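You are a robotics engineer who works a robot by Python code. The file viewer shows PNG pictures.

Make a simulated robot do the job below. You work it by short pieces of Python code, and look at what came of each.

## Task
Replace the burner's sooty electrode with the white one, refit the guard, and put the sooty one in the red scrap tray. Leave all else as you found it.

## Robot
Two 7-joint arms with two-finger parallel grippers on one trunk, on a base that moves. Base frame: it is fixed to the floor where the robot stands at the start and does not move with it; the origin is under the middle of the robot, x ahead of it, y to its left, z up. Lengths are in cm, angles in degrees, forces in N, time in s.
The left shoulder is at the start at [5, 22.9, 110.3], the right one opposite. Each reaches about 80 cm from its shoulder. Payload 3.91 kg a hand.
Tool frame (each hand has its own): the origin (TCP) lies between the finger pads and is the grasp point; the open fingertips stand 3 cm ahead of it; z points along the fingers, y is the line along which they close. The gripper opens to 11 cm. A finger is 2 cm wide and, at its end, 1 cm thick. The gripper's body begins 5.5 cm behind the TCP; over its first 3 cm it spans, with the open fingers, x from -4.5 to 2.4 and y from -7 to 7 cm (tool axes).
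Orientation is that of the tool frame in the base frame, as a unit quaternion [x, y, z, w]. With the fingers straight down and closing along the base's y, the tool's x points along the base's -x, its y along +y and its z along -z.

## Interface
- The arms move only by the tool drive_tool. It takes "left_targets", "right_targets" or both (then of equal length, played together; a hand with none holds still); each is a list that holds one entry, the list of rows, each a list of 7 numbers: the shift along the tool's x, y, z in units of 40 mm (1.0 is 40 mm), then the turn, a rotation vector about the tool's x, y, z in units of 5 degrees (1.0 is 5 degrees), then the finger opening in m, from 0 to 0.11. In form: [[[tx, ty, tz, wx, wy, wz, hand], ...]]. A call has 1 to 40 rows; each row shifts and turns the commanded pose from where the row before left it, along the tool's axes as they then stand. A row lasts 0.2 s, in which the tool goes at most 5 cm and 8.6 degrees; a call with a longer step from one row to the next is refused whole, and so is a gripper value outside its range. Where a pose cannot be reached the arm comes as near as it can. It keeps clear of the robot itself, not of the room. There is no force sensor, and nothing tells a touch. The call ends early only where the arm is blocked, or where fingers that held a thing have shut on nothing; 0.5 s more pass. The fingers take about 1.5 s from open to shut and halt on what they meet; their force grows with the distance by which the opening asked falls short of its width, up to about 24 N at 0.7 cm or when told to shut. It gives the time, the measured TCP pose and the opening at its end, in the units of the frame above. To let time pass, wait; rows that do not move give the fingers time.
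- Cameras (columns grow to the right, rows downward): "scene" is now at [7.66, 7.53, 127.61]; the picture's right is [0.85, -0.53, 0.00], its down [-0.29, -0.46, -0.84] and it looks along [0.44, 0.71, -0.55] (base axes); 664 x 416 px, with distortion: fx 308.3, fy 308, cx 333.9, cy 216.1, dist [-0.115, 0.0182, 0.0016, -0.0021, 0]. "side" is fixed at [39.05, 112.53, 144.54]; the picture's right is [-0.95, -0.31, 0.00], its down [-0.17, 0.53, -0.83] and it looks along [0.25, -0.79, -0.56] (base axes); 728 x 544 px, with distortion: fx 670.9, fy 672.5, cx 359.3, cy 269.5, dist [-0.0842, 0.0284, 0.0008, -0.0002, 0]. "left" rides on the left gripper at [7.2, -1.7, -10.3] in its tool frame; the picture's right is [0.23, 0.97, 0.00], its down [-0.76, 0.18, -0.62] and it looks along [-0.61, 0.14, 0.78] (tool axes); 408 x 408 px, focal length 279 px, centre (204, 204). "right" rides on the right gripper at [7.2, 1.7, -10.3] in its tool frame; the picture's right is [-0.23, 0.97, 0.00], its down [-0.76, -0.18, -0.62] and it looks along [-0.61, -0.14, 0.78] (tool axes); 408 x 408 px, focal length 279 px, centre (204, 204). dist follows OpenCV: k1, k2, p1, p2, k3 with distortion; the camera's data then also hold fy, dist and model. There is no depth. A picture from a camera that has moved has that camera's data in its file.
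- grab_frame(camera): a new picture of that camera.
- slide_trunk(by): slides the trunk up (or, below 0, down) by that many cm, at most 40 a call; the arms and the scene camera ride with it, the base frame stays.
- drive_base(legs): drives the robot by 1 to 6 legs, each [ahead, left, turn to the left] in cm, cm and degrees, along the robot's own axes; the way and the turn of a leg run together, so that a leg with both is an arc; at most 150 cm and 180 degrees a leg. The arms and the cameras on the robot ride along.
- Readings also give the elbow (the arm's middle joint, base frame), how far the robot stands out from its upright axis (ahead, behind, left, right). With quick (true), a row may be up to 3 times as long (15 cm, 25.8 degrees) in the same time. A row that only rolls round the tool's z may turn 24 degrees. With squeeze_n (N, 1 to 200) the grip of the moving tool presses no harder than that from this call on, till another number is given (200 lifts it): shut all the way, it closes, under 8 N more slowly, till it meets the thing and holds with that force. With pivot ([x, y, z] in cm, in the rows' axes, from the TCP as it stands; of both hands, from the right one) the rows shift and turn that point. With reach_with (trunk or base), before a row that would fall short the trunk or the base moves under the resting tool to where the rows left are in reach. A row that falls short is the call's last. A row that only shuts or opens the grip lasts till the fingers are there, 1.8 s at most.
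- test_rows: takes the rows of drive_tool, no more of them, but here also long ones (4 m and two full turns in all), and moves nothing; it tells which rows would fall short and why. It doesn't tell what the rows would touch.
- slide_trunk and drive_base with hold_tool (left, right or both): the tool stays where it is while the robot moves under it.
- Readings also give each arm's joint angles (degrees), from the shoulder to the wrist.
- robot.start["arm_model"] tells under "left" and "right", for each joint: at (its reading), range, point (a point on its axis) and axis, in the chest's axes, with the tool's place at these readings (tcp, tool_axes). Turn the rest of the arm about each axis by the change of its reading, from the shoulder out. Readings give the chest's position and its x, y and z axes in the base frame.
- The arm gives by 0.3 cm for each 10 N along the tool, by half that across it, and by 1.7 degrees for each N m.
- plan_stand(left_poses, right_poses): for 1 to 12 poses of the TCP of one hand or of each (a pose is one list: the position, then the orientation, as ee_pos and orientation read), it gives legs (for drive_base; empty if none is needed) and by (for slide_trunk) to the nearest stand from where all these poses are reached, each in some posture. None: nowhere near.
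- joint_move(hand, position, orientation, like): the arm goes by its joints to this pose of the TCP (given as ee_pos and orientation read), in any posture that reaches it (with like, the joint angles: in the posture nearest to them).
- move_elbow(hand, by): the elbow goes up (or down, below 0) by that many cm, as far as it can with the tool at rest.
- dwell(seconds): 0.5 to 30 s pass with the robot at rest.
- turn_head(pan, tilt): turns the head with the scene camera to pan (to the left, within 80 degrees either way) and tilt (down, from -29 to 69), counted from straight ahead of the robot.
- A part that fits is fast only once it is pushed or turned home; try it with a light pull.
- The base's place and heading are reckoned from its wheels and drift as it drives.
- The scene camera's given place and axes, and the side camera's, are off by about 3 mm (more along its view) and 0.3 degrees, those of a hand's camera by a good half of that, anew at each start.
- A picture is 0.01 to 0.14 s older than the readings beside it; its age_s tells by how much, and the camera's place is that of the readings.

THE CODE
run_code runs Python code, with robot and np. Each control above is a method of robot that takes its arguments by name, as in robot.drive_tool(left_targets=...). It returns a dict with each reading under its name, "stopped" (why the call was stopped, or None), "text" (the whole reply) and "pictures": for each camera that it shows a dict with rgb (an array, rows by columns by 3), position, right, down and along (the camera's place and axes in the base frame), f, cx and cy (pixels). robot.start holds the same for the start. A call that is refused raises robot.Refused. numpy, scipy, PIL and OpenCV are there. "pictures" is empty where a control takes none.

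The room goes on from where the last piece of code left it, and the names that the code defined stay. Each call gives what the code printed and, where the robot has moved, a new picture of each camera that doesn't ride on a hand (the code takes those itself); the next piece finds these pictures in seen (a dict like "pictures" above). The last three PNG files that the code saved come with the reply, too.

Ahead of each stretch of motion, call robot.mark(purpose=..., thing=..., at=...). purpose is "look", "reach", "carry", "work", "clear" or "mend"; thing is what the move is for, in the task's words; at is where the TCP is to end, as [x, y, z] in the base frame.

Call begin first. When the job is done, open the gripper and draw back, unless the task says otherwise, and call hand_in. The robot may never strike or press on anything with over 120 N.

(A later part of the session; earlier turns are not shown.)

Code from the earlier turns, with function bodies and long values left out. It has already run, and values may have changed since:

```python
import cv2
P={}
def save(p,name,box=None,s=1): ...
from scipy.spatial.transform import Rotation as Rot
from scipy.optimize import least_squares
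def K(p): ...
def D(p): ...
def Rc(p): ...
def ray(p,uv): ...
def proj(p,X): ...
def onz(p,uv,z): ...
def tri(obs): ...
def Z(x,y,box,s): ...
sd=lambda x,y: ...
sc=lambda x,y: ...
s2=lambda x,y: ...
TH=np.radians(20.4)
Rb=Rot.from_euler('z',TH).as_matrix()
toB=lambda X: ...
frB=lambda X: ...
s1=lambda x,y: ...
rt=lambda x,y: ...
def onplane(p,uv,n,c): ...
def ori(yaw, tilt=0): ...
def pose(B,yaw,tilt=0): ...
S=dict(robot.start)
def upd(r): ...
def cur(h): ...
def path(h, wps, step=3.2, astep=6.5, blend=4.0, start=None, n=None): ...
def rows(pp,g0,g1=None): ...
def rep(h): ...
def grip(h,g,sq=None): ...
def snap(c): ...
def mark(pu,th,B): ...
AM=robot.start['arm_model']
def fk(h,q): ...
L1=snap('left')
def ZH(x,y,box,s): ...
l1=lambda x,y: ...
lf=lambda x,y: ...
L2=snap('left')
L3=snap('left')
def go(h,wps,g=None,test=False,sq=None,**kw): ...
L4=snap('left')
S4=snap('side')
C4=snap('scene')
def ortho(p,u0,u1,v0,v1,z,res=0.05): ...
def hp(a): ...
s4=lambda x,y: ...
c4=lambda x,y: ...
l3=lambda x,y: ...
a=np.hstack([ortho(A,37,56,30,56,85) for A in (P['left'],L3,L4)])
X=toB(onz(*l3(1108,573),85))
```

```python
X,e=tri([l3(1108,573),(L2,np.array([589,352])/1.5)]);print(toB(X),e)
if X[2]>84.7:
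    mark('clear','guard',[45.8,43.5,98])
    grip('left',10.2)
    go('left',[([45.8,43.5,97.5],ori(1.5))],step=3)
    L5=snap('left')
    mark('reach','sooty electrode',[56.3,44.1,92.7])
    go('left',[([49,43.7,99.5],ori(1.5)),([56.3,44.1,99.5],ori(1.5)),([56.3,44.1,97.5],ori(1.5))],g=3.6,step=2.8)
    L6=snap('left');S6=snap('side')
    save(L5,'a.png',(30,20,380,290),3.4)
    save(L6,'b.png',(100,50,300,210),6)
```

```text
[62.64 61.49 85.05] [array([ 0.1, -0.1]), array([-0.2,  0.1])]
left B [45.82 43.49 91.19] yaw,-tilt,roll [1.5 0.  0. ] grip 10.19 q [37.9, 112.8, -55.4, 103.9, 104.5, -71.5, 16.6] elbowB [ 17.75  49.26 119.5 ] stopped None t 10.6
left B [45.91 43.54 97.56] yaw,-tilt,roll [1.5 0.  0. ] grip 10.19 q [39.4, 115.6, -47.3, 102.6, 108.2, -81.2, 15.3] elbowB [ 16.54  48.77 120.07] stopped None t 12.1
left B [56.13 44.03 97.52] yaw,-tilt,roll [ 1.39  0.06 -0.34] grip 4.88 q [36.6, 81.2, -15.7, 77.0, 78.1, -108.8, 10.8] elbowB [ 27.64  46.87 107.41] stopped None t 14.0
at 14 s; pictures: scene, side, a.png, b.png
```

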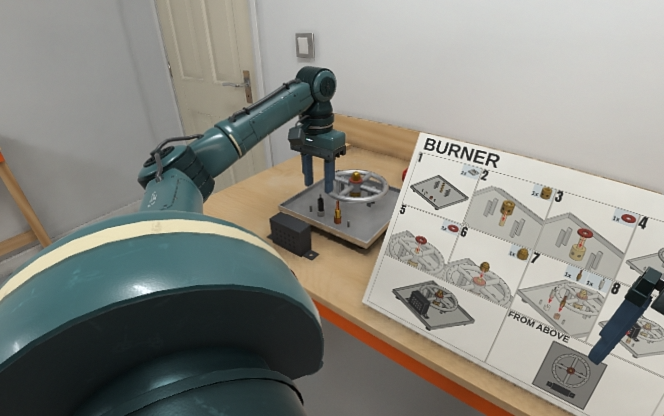

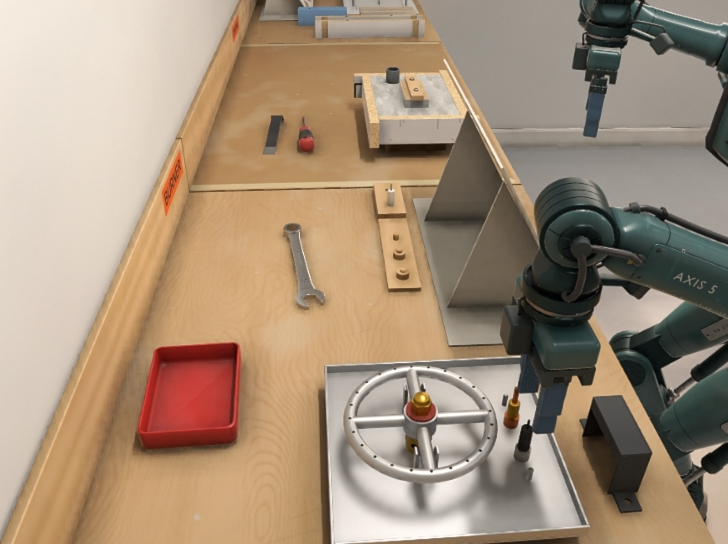

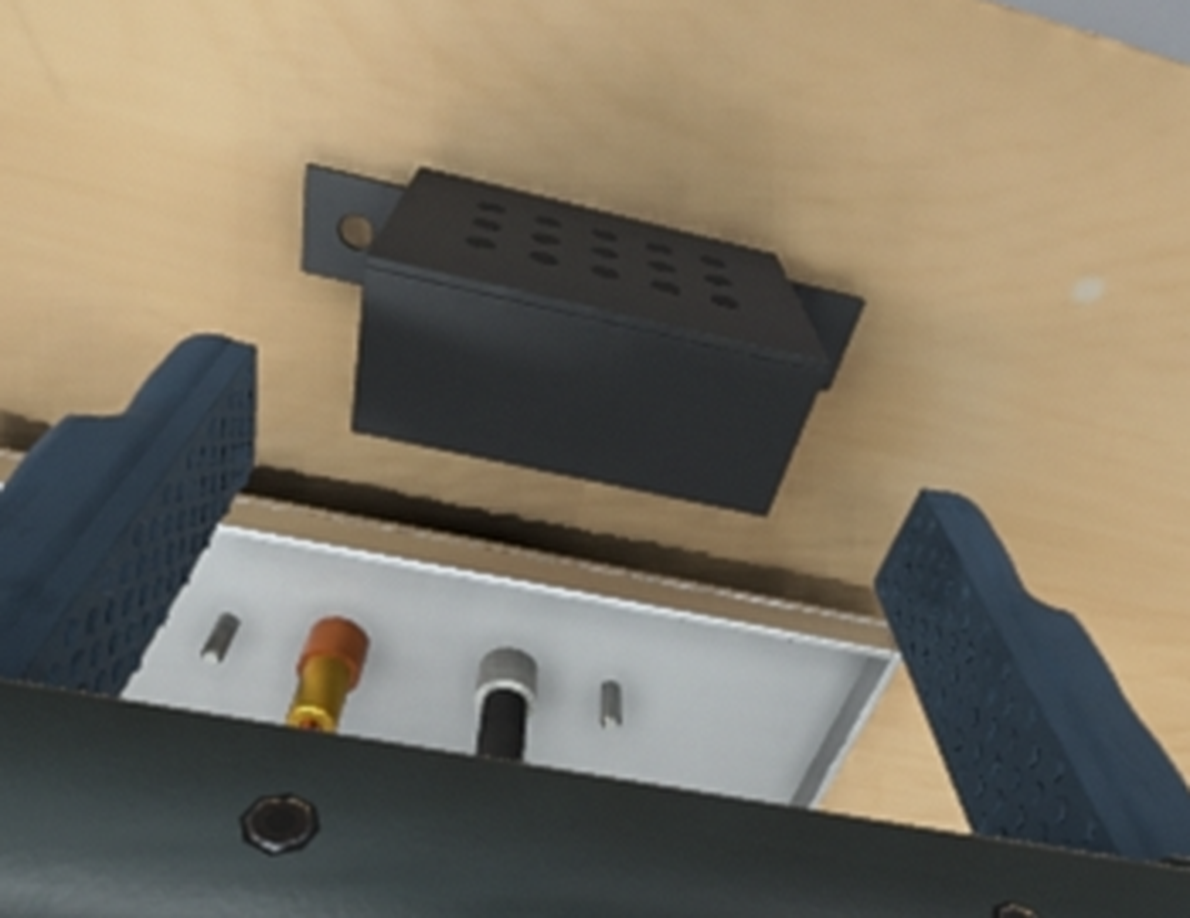

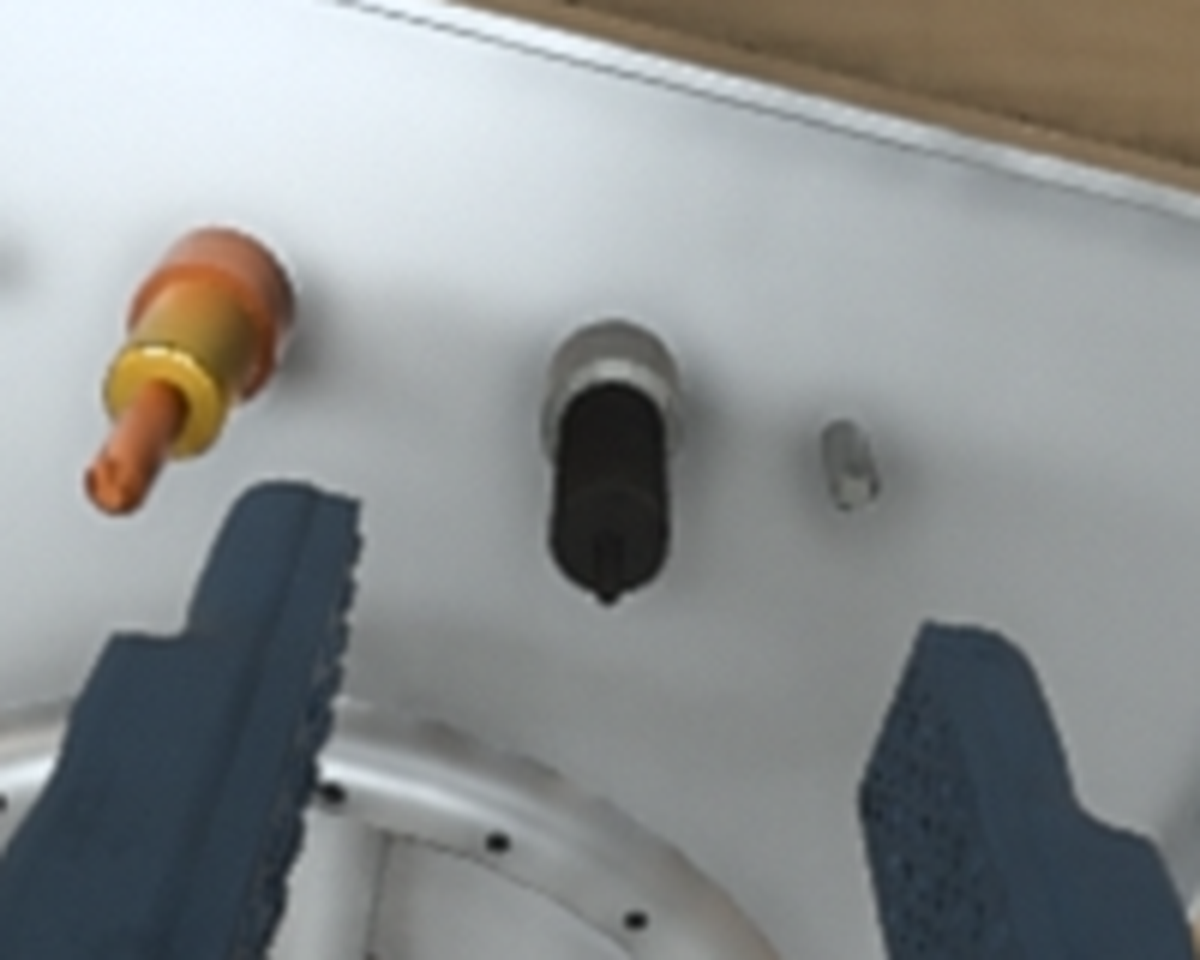

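```python
r=upd(robot.grab_frame(camera='left'));print(r['text']);L7=r['pictures']['left']
l6=lambda x,y:(L6,ZH(x,y,(100,50),6)); l5=lambda x,y:(L5,ZH(x,y,(30,20),3.4))
p,r=cur('left')
for uv in [(359,499),(924,622),(859,795)]: print(r.inv().apply(onz(*l6(*uv),p[2]-3)-p))
for n,o in dict(socktop=[l6(611,428),l5(506,700),l3(686,296)],pinL=[l6(856,489),l5(611,718),l3(806,336)],tctop=[l6(165,402),l5(311,720)],tip=[l6(608,592),s4(294,360)],top=[l6(609,538),s4(284,408)]).items():
    X,e=tri(o);print(n,toB(X),e)
print(toB(onz(*l6(609,538),92.05)),toB(onz(*l6(611,428),89)))
save(L7,'b.png',(100,50,300,210),6)
```

```text
taken
[ 0.77 -2.42  3.02]
[0.77 2.63 2.99]
[-1.13  2.65  2.98]
socktop [56.28 43.94 88.87] [array([-0., -3.]), array([0. , 0.2]), array([-0.1,  2.3])]
pinL [56.45 47.04 88.65] [array([-0. , -1.7]), array([0.9, 0.6]), array([-1.1,  0.8])]
tctop [56.88 39.11 90.29] [array([-0.7, -0.1]), array([0.5, 0. ])]
tip [56.26 44.09 93.14] [array([ 2.4, -1.9]), array([-1.4, -1.1])]
top [56.26 44.09 91.94] [array([ 2.3, -1.9]), array([-1.4, -1.1])]
[56.37 43.98 92.05] [56.44 43.99 89.  ]
at 14 s; pictures: b.png
```

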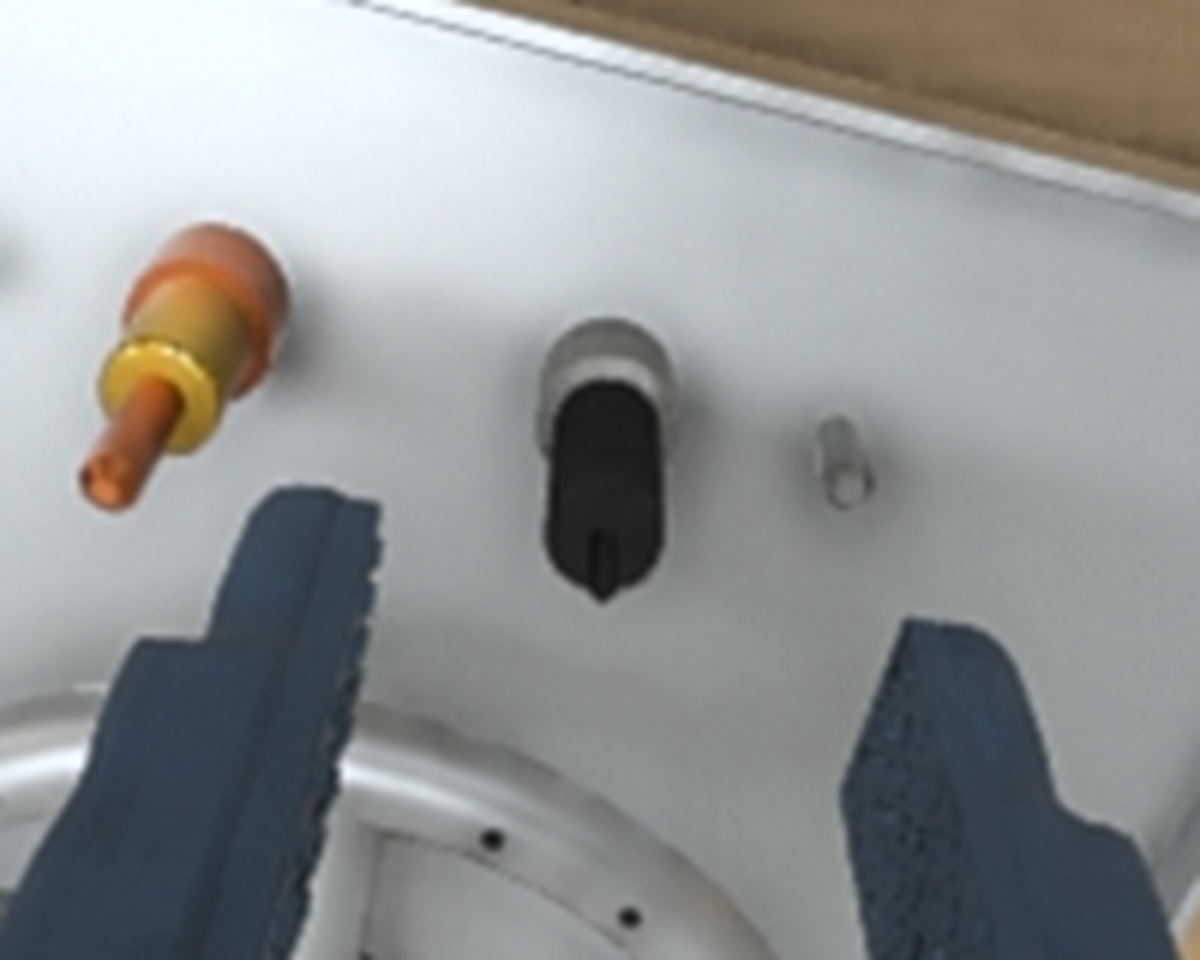

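```python
upd(robot.dwell(seconds=0.5));rep('left')
L7=snap('left');save(L7,'b.png',(100,50,300,210),6)
p,r=cur('left');print(r.inv().apply(L7['position']-p),r.inv().apply(Rc(L7)))
```

```text
left B [56.13 44.07 97.55] yaw,-tilt,roll [ 1.61  0.16 -0.2 ] grip 3.58 q [36.7, 81.2, -15.7, 76.9, 78.0, -108.9, 10.9] elbowB [ 27.64  46.87 107.41] stopped None t 14.7
[  7.18  -1.63 -10.27] [[ 0.23  0.97 -0.  ]
 [-0.76  0.18 -0.63]
 [-0.61  0.14  0.78]]
at 15 s; pictures: scene, side, b.png
```

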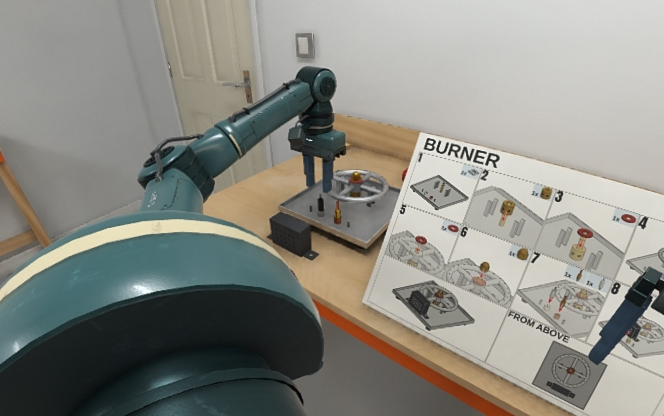

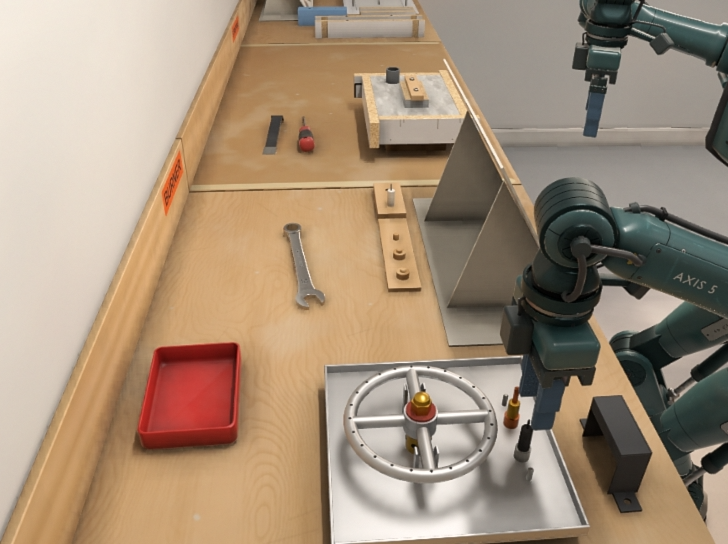

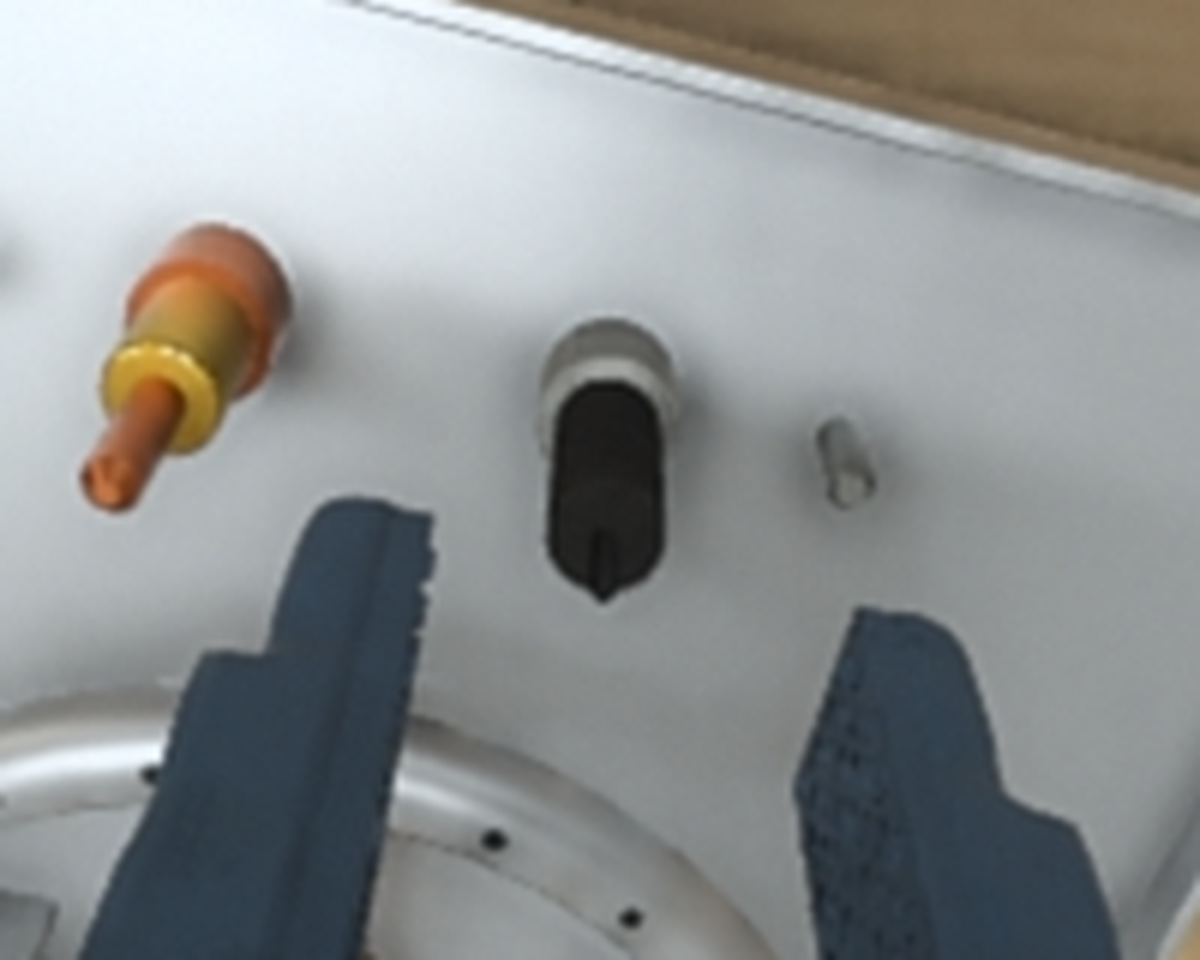

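```python
def toolcam(h):
    s=1 if h=='left' else -1
    al=np.array([-0.6069,s*0.1428,0.7818]);al/=np.linalg.norm(al);ri=np.array([s*0.1428,0.6069,0]);ri/=np.linalg.norm(ri);dn=np.cross(al,ri)
    return dict(position=np.array([7.2,-s*1.7,-10.3]),right=ri,down=dn,along=al,f=278.6,cx=204.,cy=204.)
TL=toolcam('left');TR=toolcam('right');print(TL['down'],TR['down'])
f=[onz(TL,ZH(*uv,(100,50),6),3) for uv in [(433,513),(858,608),(793,783)]];print(f)
print([onz(TL,ZH(*uv,(60,40),4),3) for uv in [(147,320),(150,460),(995,503),(934,610)]])
e=onz(TL,ZH(605,536,(100,50),6),5.55);print(e)
bias=np.array([(f[1][0]+f[2][0])/2,(f[0][1]+f[1][1])/2,0]);print(bias)
E=toB(p+r.apply(e-bias));print(E)
if np.hypot(E[0]-56.35,E[1]-44)<0.4:
    go('left',[([E[0],E[1],92.7],ori(1.5))],step=2)
    grip('left',0,sq=200)
    L8=snap('left');S8=snap('side')
    save(L8,'a.png',(100,90,300,250),6);save(S8,'b.png',(460,340,610,510),6)
```

```text
[-0.76  0.18 -0.62] [-0.76 -0.18 -0.62]
[array([ 0.86, -1.88,  3.  ]), array([0.83, 1.93, 3.  ]), array([-1.08,  1.9 ,  3.  ])]
[array([ 0.81, -5.62,  3.  ]), array([-1.16, -5.59,  3.  ]), array([0.82, 5.72, 3.  ]), array([-1.07,  5.68,  3.  ])]
[-0.2  -0.16  5.55]
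[-0.13  0.02  0.  ]
[56.2  43.87 92.  ]
left B [56.38 43.79 92.66] yaw,-tilt,roll [ 1.5  -0.25  0.07] grip 3.58 q [26.1, 83.4, -16.4, 78.4, 82.0, -98.2, 12.1] elbowB [ 26.71  47.41 107.55] stopped None t 15.9
left B [56.38 43.82 92.66] yaw,-tilt,roll [ 1.61 -0.25  0.07] grip 1.16 q [26.1, 83.4, -16.4, 78.3, 82.0, -98.2, 12.1] elbowB [ 26.71  47.41 107.55] stopped None t 16.7
at 17 s; pictures: scene, side, a.png, b.png
```

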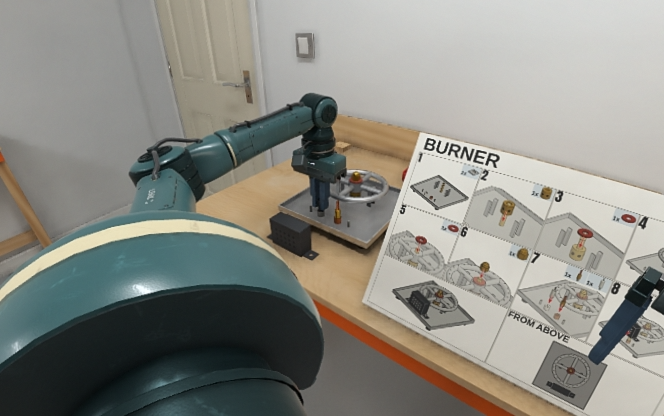

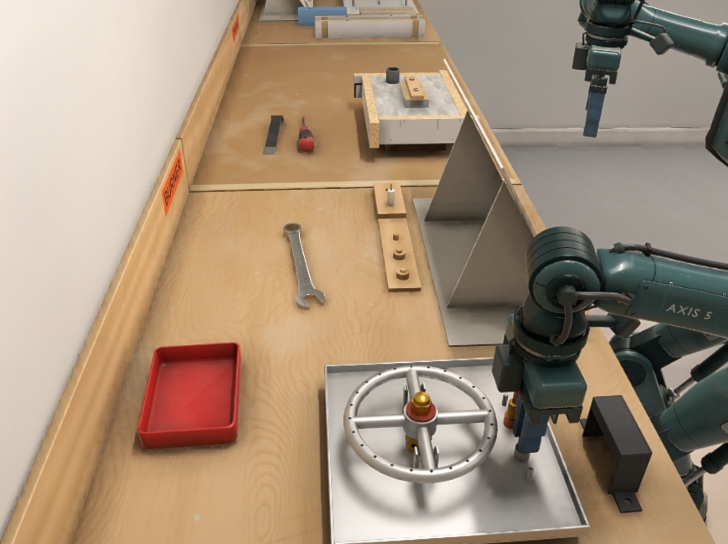

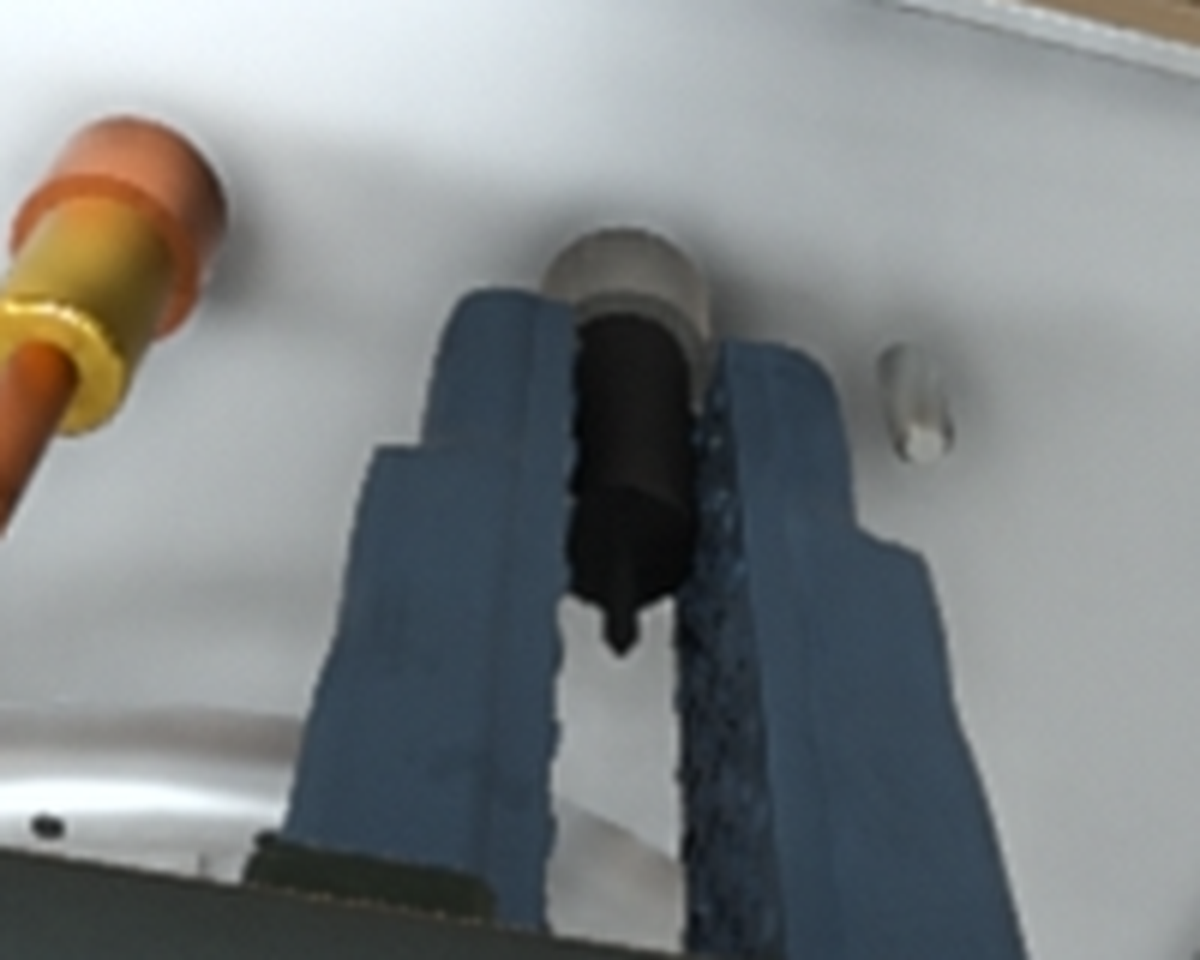

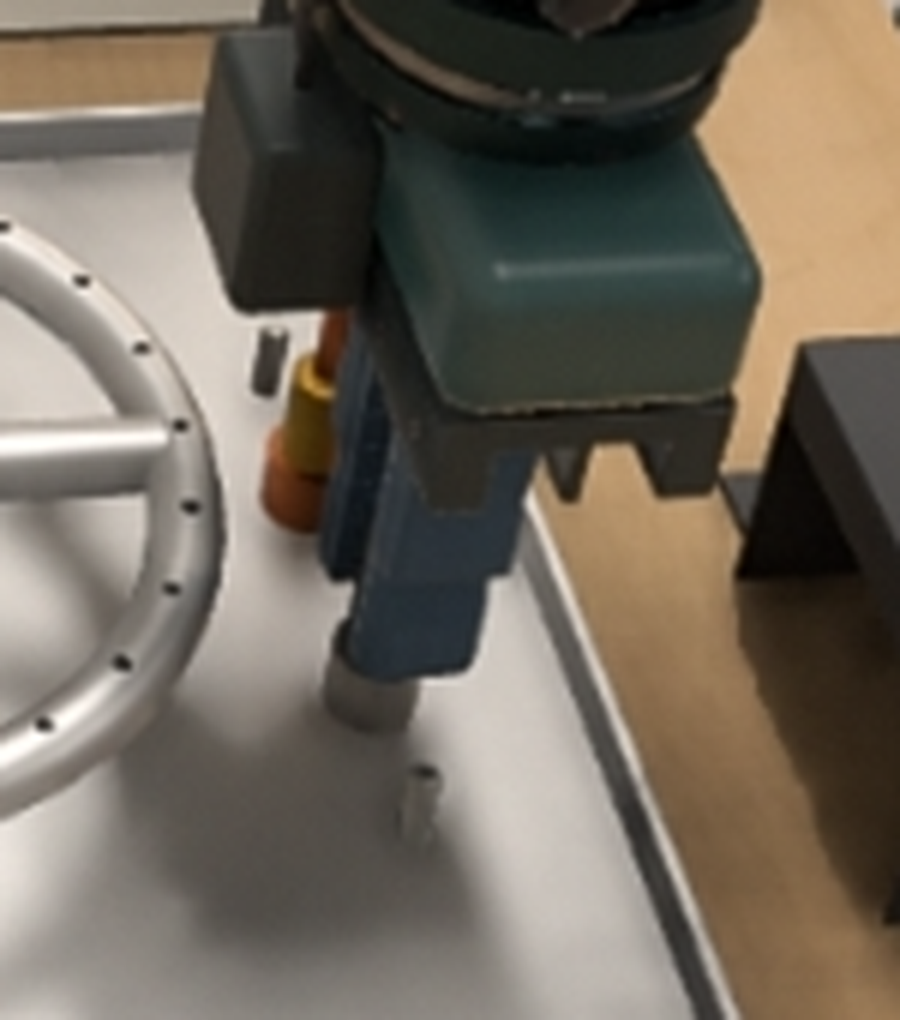

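```python
mark('work','sooty electrode',[56.38,43.82,96.5])
go('left',[([56.38,43.82,96.5],cur('left')[1])],step=0.7)
L9=snap('left');S9=snap('side');C9=snap('scene')
save(L9,'a.png',(100,60,300,220),6);save(S9,'b.png',(460,340,610,510),6);save(C9,'c.png',(290,170,370,230),12)
```

```text
left B [56.14 43.78 96.42] yaw,-tilt,roll [ 1.61 -0.13  0.09] grip 1.16 q [33.6, 81.9, -15.3, 77.8, 78.9, -106.2, 11.5] elbowB [ 27.24  46.76 107.26] stopped None t 18.6
at 19 s; pictures: scene, side, a.png, b.png, c.png
```

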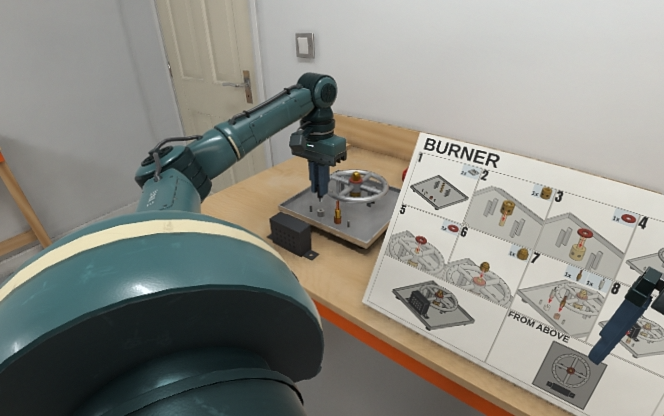

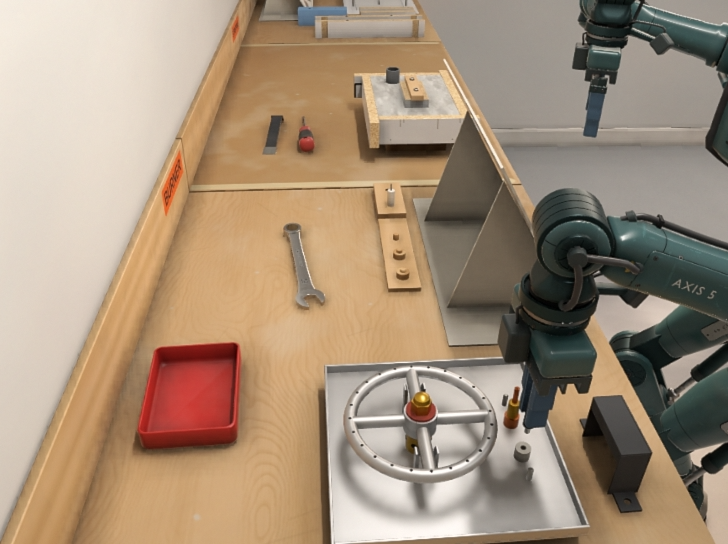

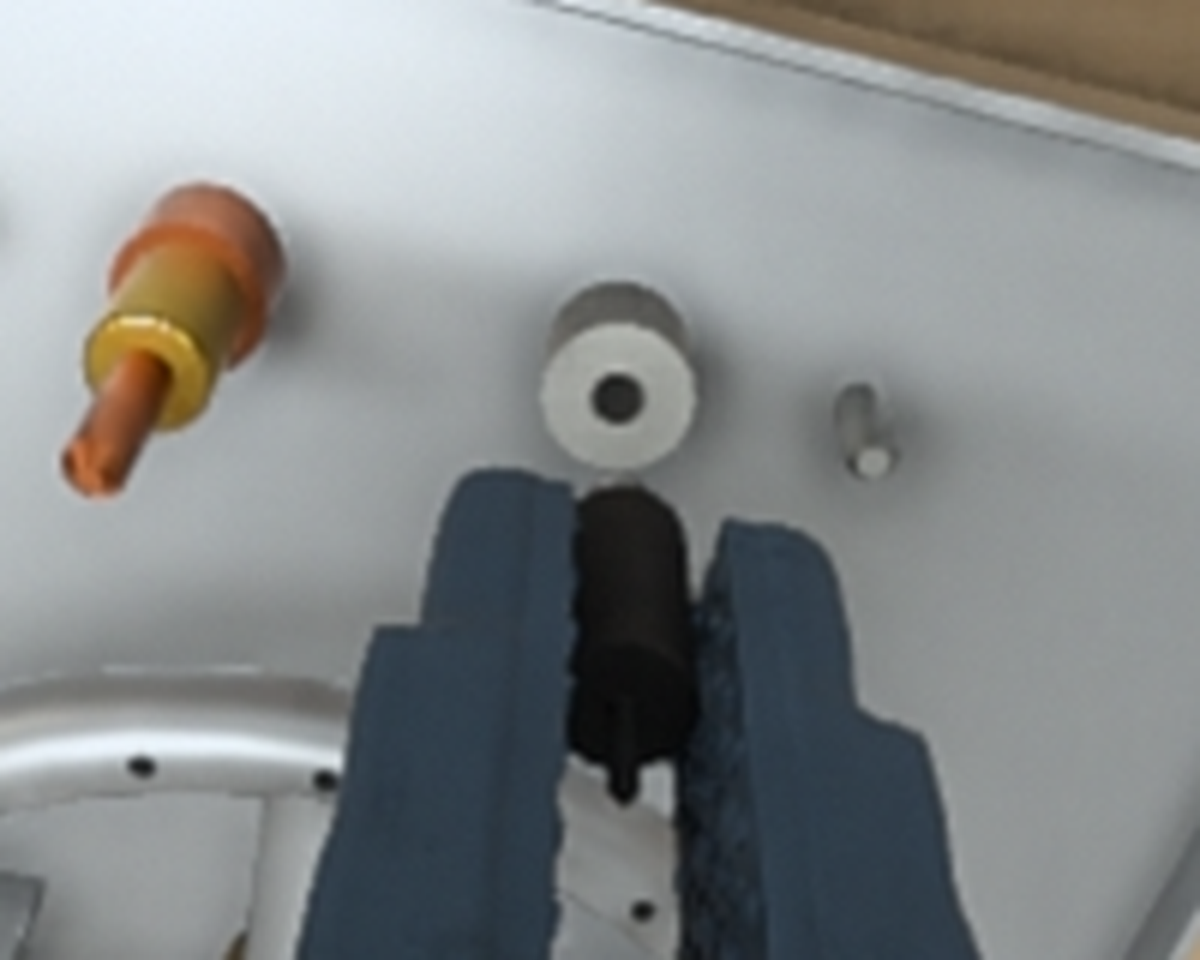

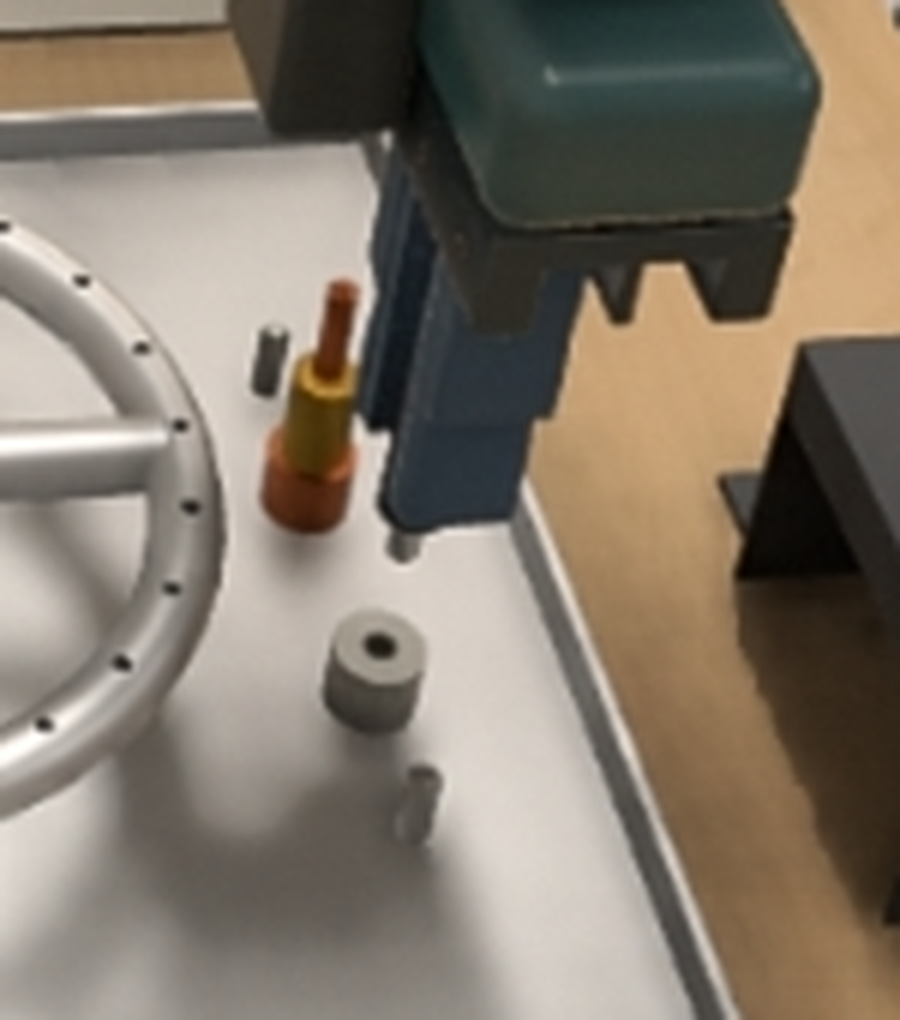

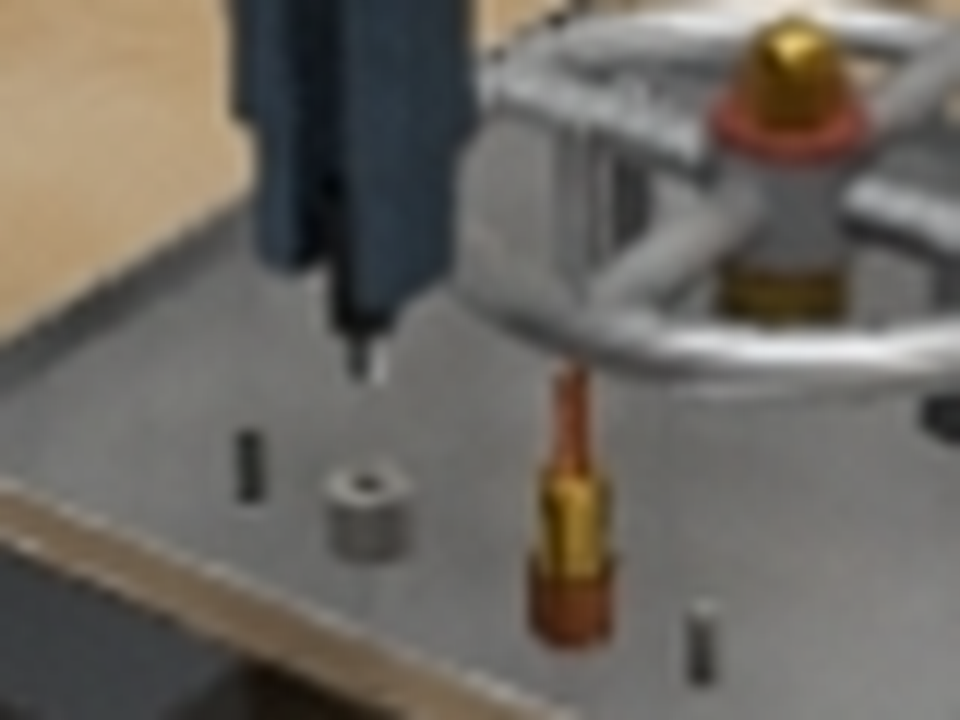

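```python
def chest(base,dz):  # base=(u,v,heading rel. bench)
    return frB([base[0],base[1],110.39+dz]),Rot.from_euler('z',TH+np.radians(base[2]))
def ik(h,B,R,base,dz,q0,ez=None):
    c,rc=chest(base,dz);pt=rc.inv().apply(frB(B)-c);Rt=rc.inv()*R;rg=np.array(AM[h]['range'])
    def f(q):
        p,M,pts=fk(h,q)
        e=[p-pt,20*(Rt.inv()*Rot.from_matrix(M)).as_rotvec(),1e-4*(q-q0)]
        if ez is not None:e.append([0.05*(pts[3][2]+c[2]-ez)])
        return np.concatenate(e)
    s=least_squares(f,np.clip(q0,rg[:,0]+1,rg[:,1]-1),bounds=(rg[:,0],rg[:,1]))
    p,M,pts=fk(h,s.x);return s.x,np.linalg.norm(s.fun[:6]),toB(rc.apply(pts)+c)
BP=np.array([[41.8+14.9*t,v,85.3+26.1*t] for t in np.linspace(0,1,31) for v in np.linspace(-19.6,23.1,44)])
def segd(a,b):
    t=np.clip((BP-a)@(b-a)/((b-a)@(b-a)),0,1);return np.linalg.norm(BP-a-t[:,None]*(b-a),axis=1).min()
qn=np.array([50,60,-30,70,70,-70,-40.])
for base in [(11,-2,0),(13,-8,0),(12,-12,0),(10,-10,10)]:
    for ez in (105,112,119,126):
        q,e,pts=ik('right',[65.6,-14.5,90.9],ori(90,30),base,10,qn,ez)
        print(base,ez,q.round(0),round(e,2),pts[3],round(segd(pts[3],pts[5]),1))
for n,uv,z in [('mould FL',(742,296),87),('mould',(905,290),87),('mouldtop',(738,236),94),('pipe',(785,135),97)]: print(n,toB(onz(P['side'],s1(*uv),z)))
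for uv in [(388,405),(660,285),(678,297)]: print(toB(onz(P['scene'],s1(*uv),85)))
```

```text
(11, -2, 0) 105 [ 54.  29. -52.  73.  80. -81. -59.] 0.0 [ 39.34 -38.44 105.  ] 9.1
(11, -2, 0) 112 [ 71.  35. -83.  73. 102. -65. -59.] 0.0 [ 41.22 -40.97 112.  ] 9.3
(11, -2, 0) 119 [  89.   33. -113.   73.  126.  -51.  -66.] 0.0 [ 43.04 -40.11 119.  ] 9.0
(11, -2, 0) 126 [ 104.   22. -144.   73.  164.  -40.  -87.] 0.0 [ 44.74 -35.38 125.77] 8.1
(13, -8, 0) 105 [ 55.  26. -58.  78.  79. -77. -49.] 0.0 [ 42.23 -42.77 105.  ] 10.0
(13, -8, 0) 112 [ 72.  30. -86.  78.  98. -61. -49.] 0.0 [ 44.45 -44.86 112.  ] 10.0
(13, -8, 0) 119 [  89.   28. -113.   78.  120.  -46.  -55.] 0.0 [ 46.22 -43.81 119.  ] 9.8
(13, -8, 0) 126 [ 104.   18. -141.   78.  158.  -34.  -76.] 0.0 [ 47.44 -39.06 125.99] 9.1
(12, -12, 0) 105 [ 57.  19. -59.  73.  77. -76. -48.] 0.0 [ 42.65 -43.27 105.  ] 10.0
(12, -12, 0) 112 [ 73.  23. -87.  73.  98. -60. -47.] 0.0 [ 45.  -45.4 112. ] 10.1
(12, -12, 0) 119 [  89.   21. -114.   73.  123.  -46.  -54.] 0.0 [ 46.61 -44.19 119.  ] 9.8
(12, -12, 0) 126 [ 103.   10. -142.   73.  164.  -35.  -76.] 0.0 [ 47.29 -39.1  125.82] 9.1
(10, -10, 10) 105 [ 52.  34. -53.  81.  79. -76. -47.] 0.0 [ 43.04 -43.73 105.  ] 10.1
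(10, -10, 10) 112 [ 70.  40. -82.  81.  97. -60. -47.] 0.0 [ 45.32 -45.7  112.  ] 10.1
(10, -10, 10) 119 [  89.   38. -112.   81.  118.  -45.  -52.] 0.0 [ 47.1  -44.64 119.  ] 9.9
(10, -10, 10) 126 [ 105.   28. -142.   81.  154.  -33.  -72.] 0.0 [ 48.29 -40.03 125.99] 9.3
mould FL [ 67.65 -38.94  87.  ]
mould [ 50.21 -39.85  87.  ]
mouldtop [ 68.17 -38.05  94.  ]
pipe [ 61.39 -61.91  97.  ]
[43.31 79.19 85.  ]
[103.41  78.45  85.  ]
[100.21  71.54  85.  ]
at 19 s; pictures: none, as the robot has not moved
```

```python
base1=(12.5,-7,0);base0=(0,0,-20.4)
q1,e,pts=ik('right',[65.6,-27,108],ori(90,30),base1,10,qn,122);print(q1,e,pts)
q0=np.array(S['right_joint angles']);c,rc=chest(base0,10)
for t in np.linspace(0,1,11):
    p,M,pts=fk('right',q0+(q1-q0)*t);T=toB(rc.apply(p)+c);pts=toB(rc.apply(pts)+c)
    print(T,pts[5],round(segd(pts[5],T),1))
# later poses at the burner
for base in [(11,50,0),(14,42,0),(15,35,-8)]:
  for B,R in [([55.5,43.8,92.8],ori(1.5,30)),([45.8,43.5,91],ori(1.5)),([56.3,41.4,101],ori(1.5))]:
    q,e,pts=ik('right',B,R,base,8,qn,118);print(base,q.round(0),round(e,2),pts[3],round(segd(pts[3],pts[5]),1))
  q,e,pts=ik('left',[91.5,33,90],ori(-20,50),base,0,np.array([50,60,-30,70,70,-70,10.]),110);print('  left',q.round(0),round(e,2),pts[3])
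```

```text
[ 94.04  47.92 -88.77  81.82 117.16 -77.88 -57.68] 3.0309181944799155e-06 [[ 17.5  -23.46 120.39]
 [ 17.5  -29.9  120.39]
 [ 23.72 -36.8  120.83]
 [ 39.7  -51.57 122.  ]
 [ 48.75 -47.87 122.83]
 [ 65.6  -36.5  124.46]
 [ 65.6  -33.74 119.69]]
[ 33.31 -11.45 116.15] [ 33.32 -11.46 135.15] 22.7
[ 31.05  -6.59 117.5 ] [ 35.27 -14.21 134.39] 25.3
[ 31.09  -2.91 122.49] [ 37.   -17.19 133.54] 27.7
[ 34.84  -2.06 129.08] [ 38.46 -20.37 132.62] 27.9
[ 41.85  -5.08 134.38] [ 39.64 -23.75 131.62] 26.6
[ 50.02 -11.72 135.88] [ 40.5  -27.28 130.56] 24.6
[ 56.5  -20.38 132.6 ] [ 41.03 -30.94 129.43] 21.0
[ 59.02 -28.68 125.55] [ 41.2  -34.69 128.25] 17.0
[ 56.82 -34.54 117.25] [ 41.01 -38.5  127.02] 16.0
[ 50.77 -37.12 110.68] [ 40.44 -42.33 125.75] 18.2
[ 42.8  -37.25 108.  ] [ 39.49 -46.16 124.46] 20.5
(11, 50, 0) [  90.   27. -108.  117.   51.  -76.   98.] 0.0 [ 44.53  14.82 118.  ] 12.0
(11, 50, 0) [  90.   27. -107.  118.   82.  -75.   90.] 0.0 [ 44.41  14.55 118.  ] 12.2
(11, 50, 0) [ 89.  29. -86.  99.  90. -94.  68.] 0.0 [ 44.15  13.98 118.  ] 10.8
  left [ 80. -23. -90.  11.  63. -25.  28.] 9.46 [ 43.34  58.95 105.61]
(14, 42, 0) [  90.   11. -108.  112.   54.  -81.  107.] 0.0 [ 49.79  15.04 118.  ] 9.0
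(14, 42, 0) [  90.   12. -106.  113.   84.  -75.  100.] 0.0 [ 49.76  14.79 118.  ] 9.1
(14, 42, 0) [ 89.  16. -86.  97.  89. -94.  79.] 0.0 [ 49.29  12.23 118.  ] 8.7
  left [ 81. -21. -95.   7.  78. -28.  16.] 3.67 [ 46.98  52.17 105.93]
(15, 35, -8) [  90.  -10. -107.   95.   58.  -78.  103.] 0.0 [ 47.66  14.83 118.  ] 10.2
(15, 35, -8) [  90.  -10. -105.   96.   89.  -75.   96.] 0.0 [ 47.68  14.58 118.  ] 10.4
(15, 35, -8) [ 89.  -6. -86.  79.  88. -94.  76.] 0.0 [ 47.81  12.63 118.  ] 9.3
  left [  91.    7. -116.   42.   80.  -29.   40.] 0.0 [ 54.12  54.78 110.  ]
at 19 s; pictures: none, as the robot has not moved
```

```python
mark('reach','white electrode',[65.6,-14.5,90.9])
upd(robot.slide_trunk(by=10));rep('left');print(S['chest position'])
p,M,_=fk('right',q1);c=np.array(S['chest position'])
r=upd(robot.joint_move(hand='right',position=[float(x) for x in p+c],orientation=[float(x) for x in Rot.from_matrix(M).as_quat()],like=[float(x) for x in q1]))
rep('right');print(r['text'])
R1=snap('right');save(R1,'a.png',None,2)
```

```text
left B [ 56.29  43.86 106.37] yaw,-tilt,roll [ 1.61 -0.13  0.09] grip 1.16 q [33.0, 81.7, -14.8, 77.7, 78.7, -106.2, 11.5] elbowB [ 27.22  47.12 117.04] stopped None t 20.4
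[-0.0, 0.0, 120.53]
right B [ 42.69 -37.26 108.14] yaw,-tilt,roll [ 69.21 -30.08   0.19] grip 10.99 q [90.7, 47.8, -83.1, 81.8, 114.4, -80.4, -56.2] elbowB [  9.86 -51.24 120.72] stopped None t 25.4
t: 25.4
left_ee_pos: [37.51, 60.64, 106.4]
left_orientation: [-0.191, 0.982, 0.001, 0.001]
left_grip_width: 1.16
left_joint angles: [34.2, 81.9, -16.0, 77.7, 79.0, -106.2, 11.5]
left_elbow: [9.09, 53.65, 117.04]
right_ee_pos: [53.0, -20.04, 108.14]
right_orientation: [-0.681, 0.685, 0.184, 0.183]
right_grip_width: 10.99
right_joint angles: [90.7, 47.8, -83.1, 81.8, 114.4, -80.4, -56.2]
right_elbow: [27.1, -44.59, 120.72]
trunk travel left (down, up): [-42.3, 8.0]
robot x, y, heading: [-0.09, 0.11, -0.0]
stands out: [60.1, 29.5, 66.8, 51.0]
chest position: [-0.07, -0.01, 120.21]
chest axes: [[1.0, 0.0, 0.0], [0.0, 1.0, -0.0001], [0.0, 0.0001, 1.0]]
head pan, tilt: [57.9, 33.3]
at 25 s; pictures: scene, side, a.png
```

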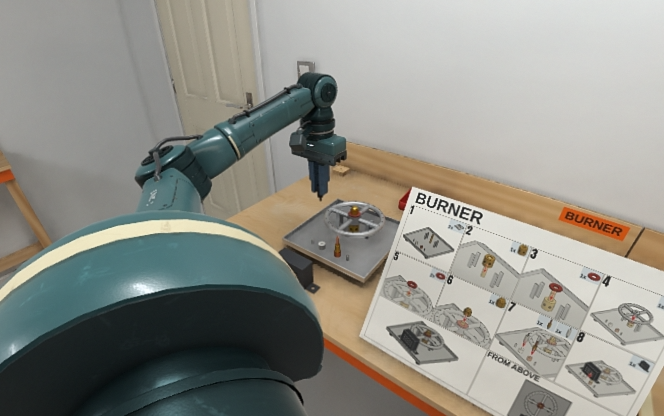

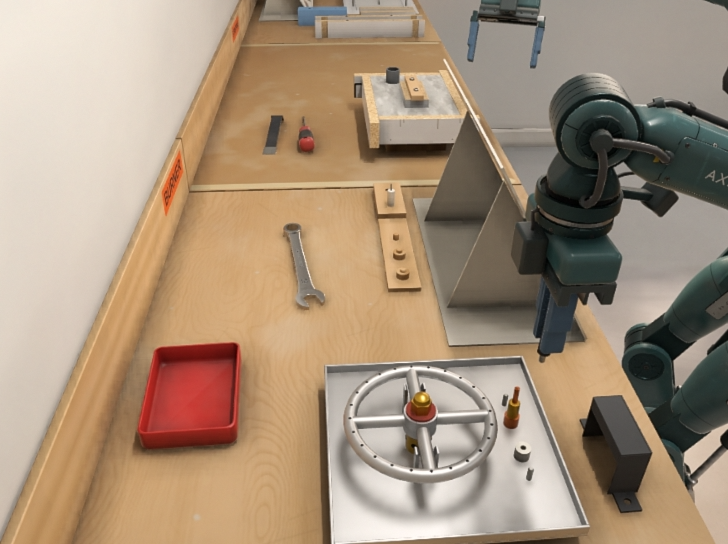

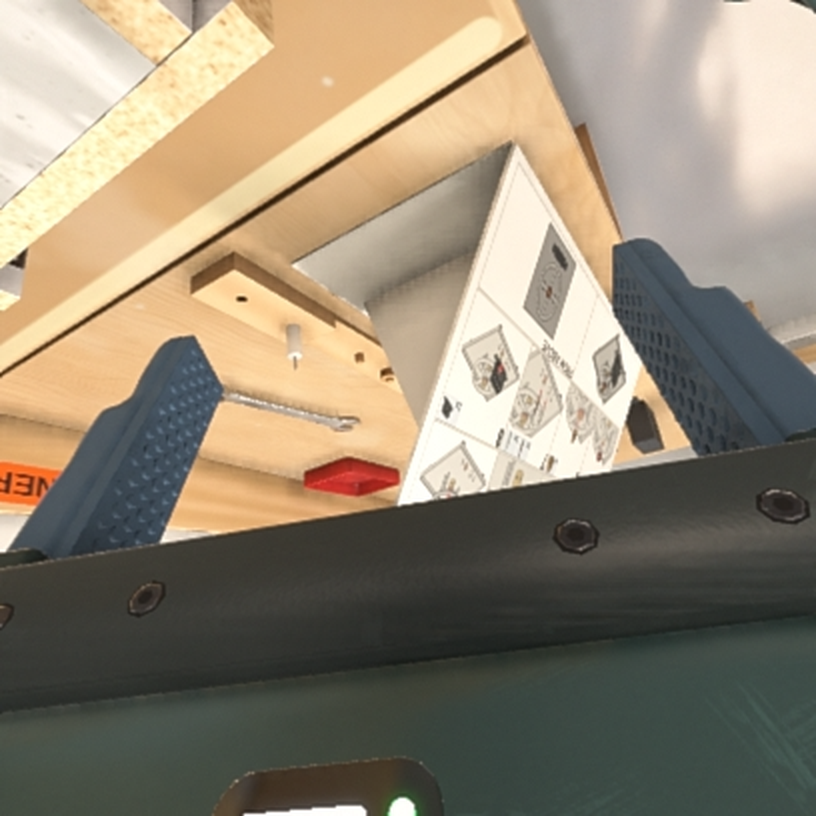

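```python
for n,a,b in [('hole',(241.5,299),(380,237)),('top',(295,357),(411,243)),('tip',(296,370),(410,190))]:
    X,e=tri([(R1,np.array(a)/2),(P['side'],s2(*b))]);print(n,toB(X),e)
r=upd(robot.drive_base(legs=[[13.6,-4.7,20.4]]));print(r['text']);rep('right');rep('left')
R2=snap('right');save(R2,'a.png',None,2.5)
```

```text
hole [ 65.97 -20.38  86.98] [array([ 2.1, -1.5]), array([-1.7, -1.4])]
top [ 65.87 -14.37  89.95] [array([ 2.2, -1.6]), array([-2.1, -1.6])]
tip [ 65.89 -14.37  91.23] [array([ 2. , -1.5]), array([-1.9, -1.5])]
t: 27.4
left_ee_pos: [28.32, 67.61, 106.43]
left_orientation: [-0.36, 0.933, 0.002, 0.002]
left_grip_width: 1.16
left_joint angles: [34.2, 82.0, -16.0, 77.7, 79.0, -106.2, 11.5]
left_elbow: [4.38, 51.29, 117.45]
right_ee_pos: [71.04, -2.77, 108.14]
right_orientation: [0.791, -0.554, -0.213, -0.148]
right_grip_width: 10.99
right_joint angles: [90.7, 47.7, -83.2, 81.7, 114.3, -80.4, -56.4]
right_elbow: [55.08, -34.7, 120.65]
trunk travel left (down, up): [-42.2, 8.1]
robot x, y, heading: [14.26, -2.14, 20.2]
stands out: [60.1, 29.5, 66.8, 50.9]
chest position: [14.27, -2.17, 120.29]
chest axes: [[0.9383, 0.3459, -0.0001], [-0.3459, 0.9383, 0.0], [0.0001, 0.0, 1.0]]
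head pan, tilt: [57.9, 33.3]
right B [ 65.62 -27.36 108.14] yaw,-tilt,roll [ 89.55 -30.07   0.12] grip 10.99 q [90.7, 47.7, -83.2, 81.7, 114.3, -80.4, -56.4] elbowB [ 39.53 -51.72 120.65] stopped None t 27.4
left B [ 50.11  53.5  106.43] yaw,-tilt,roll [21.8  -0.3   0.13] grip 1.16 q [34.2, 82.0, -16.0, 77.7, 79.0, -106.2, 11.5] elbowB [ 21.98  46.55 117.45] stopped None t 27.4
at 27 s; pictures: scene, side, a.png
```

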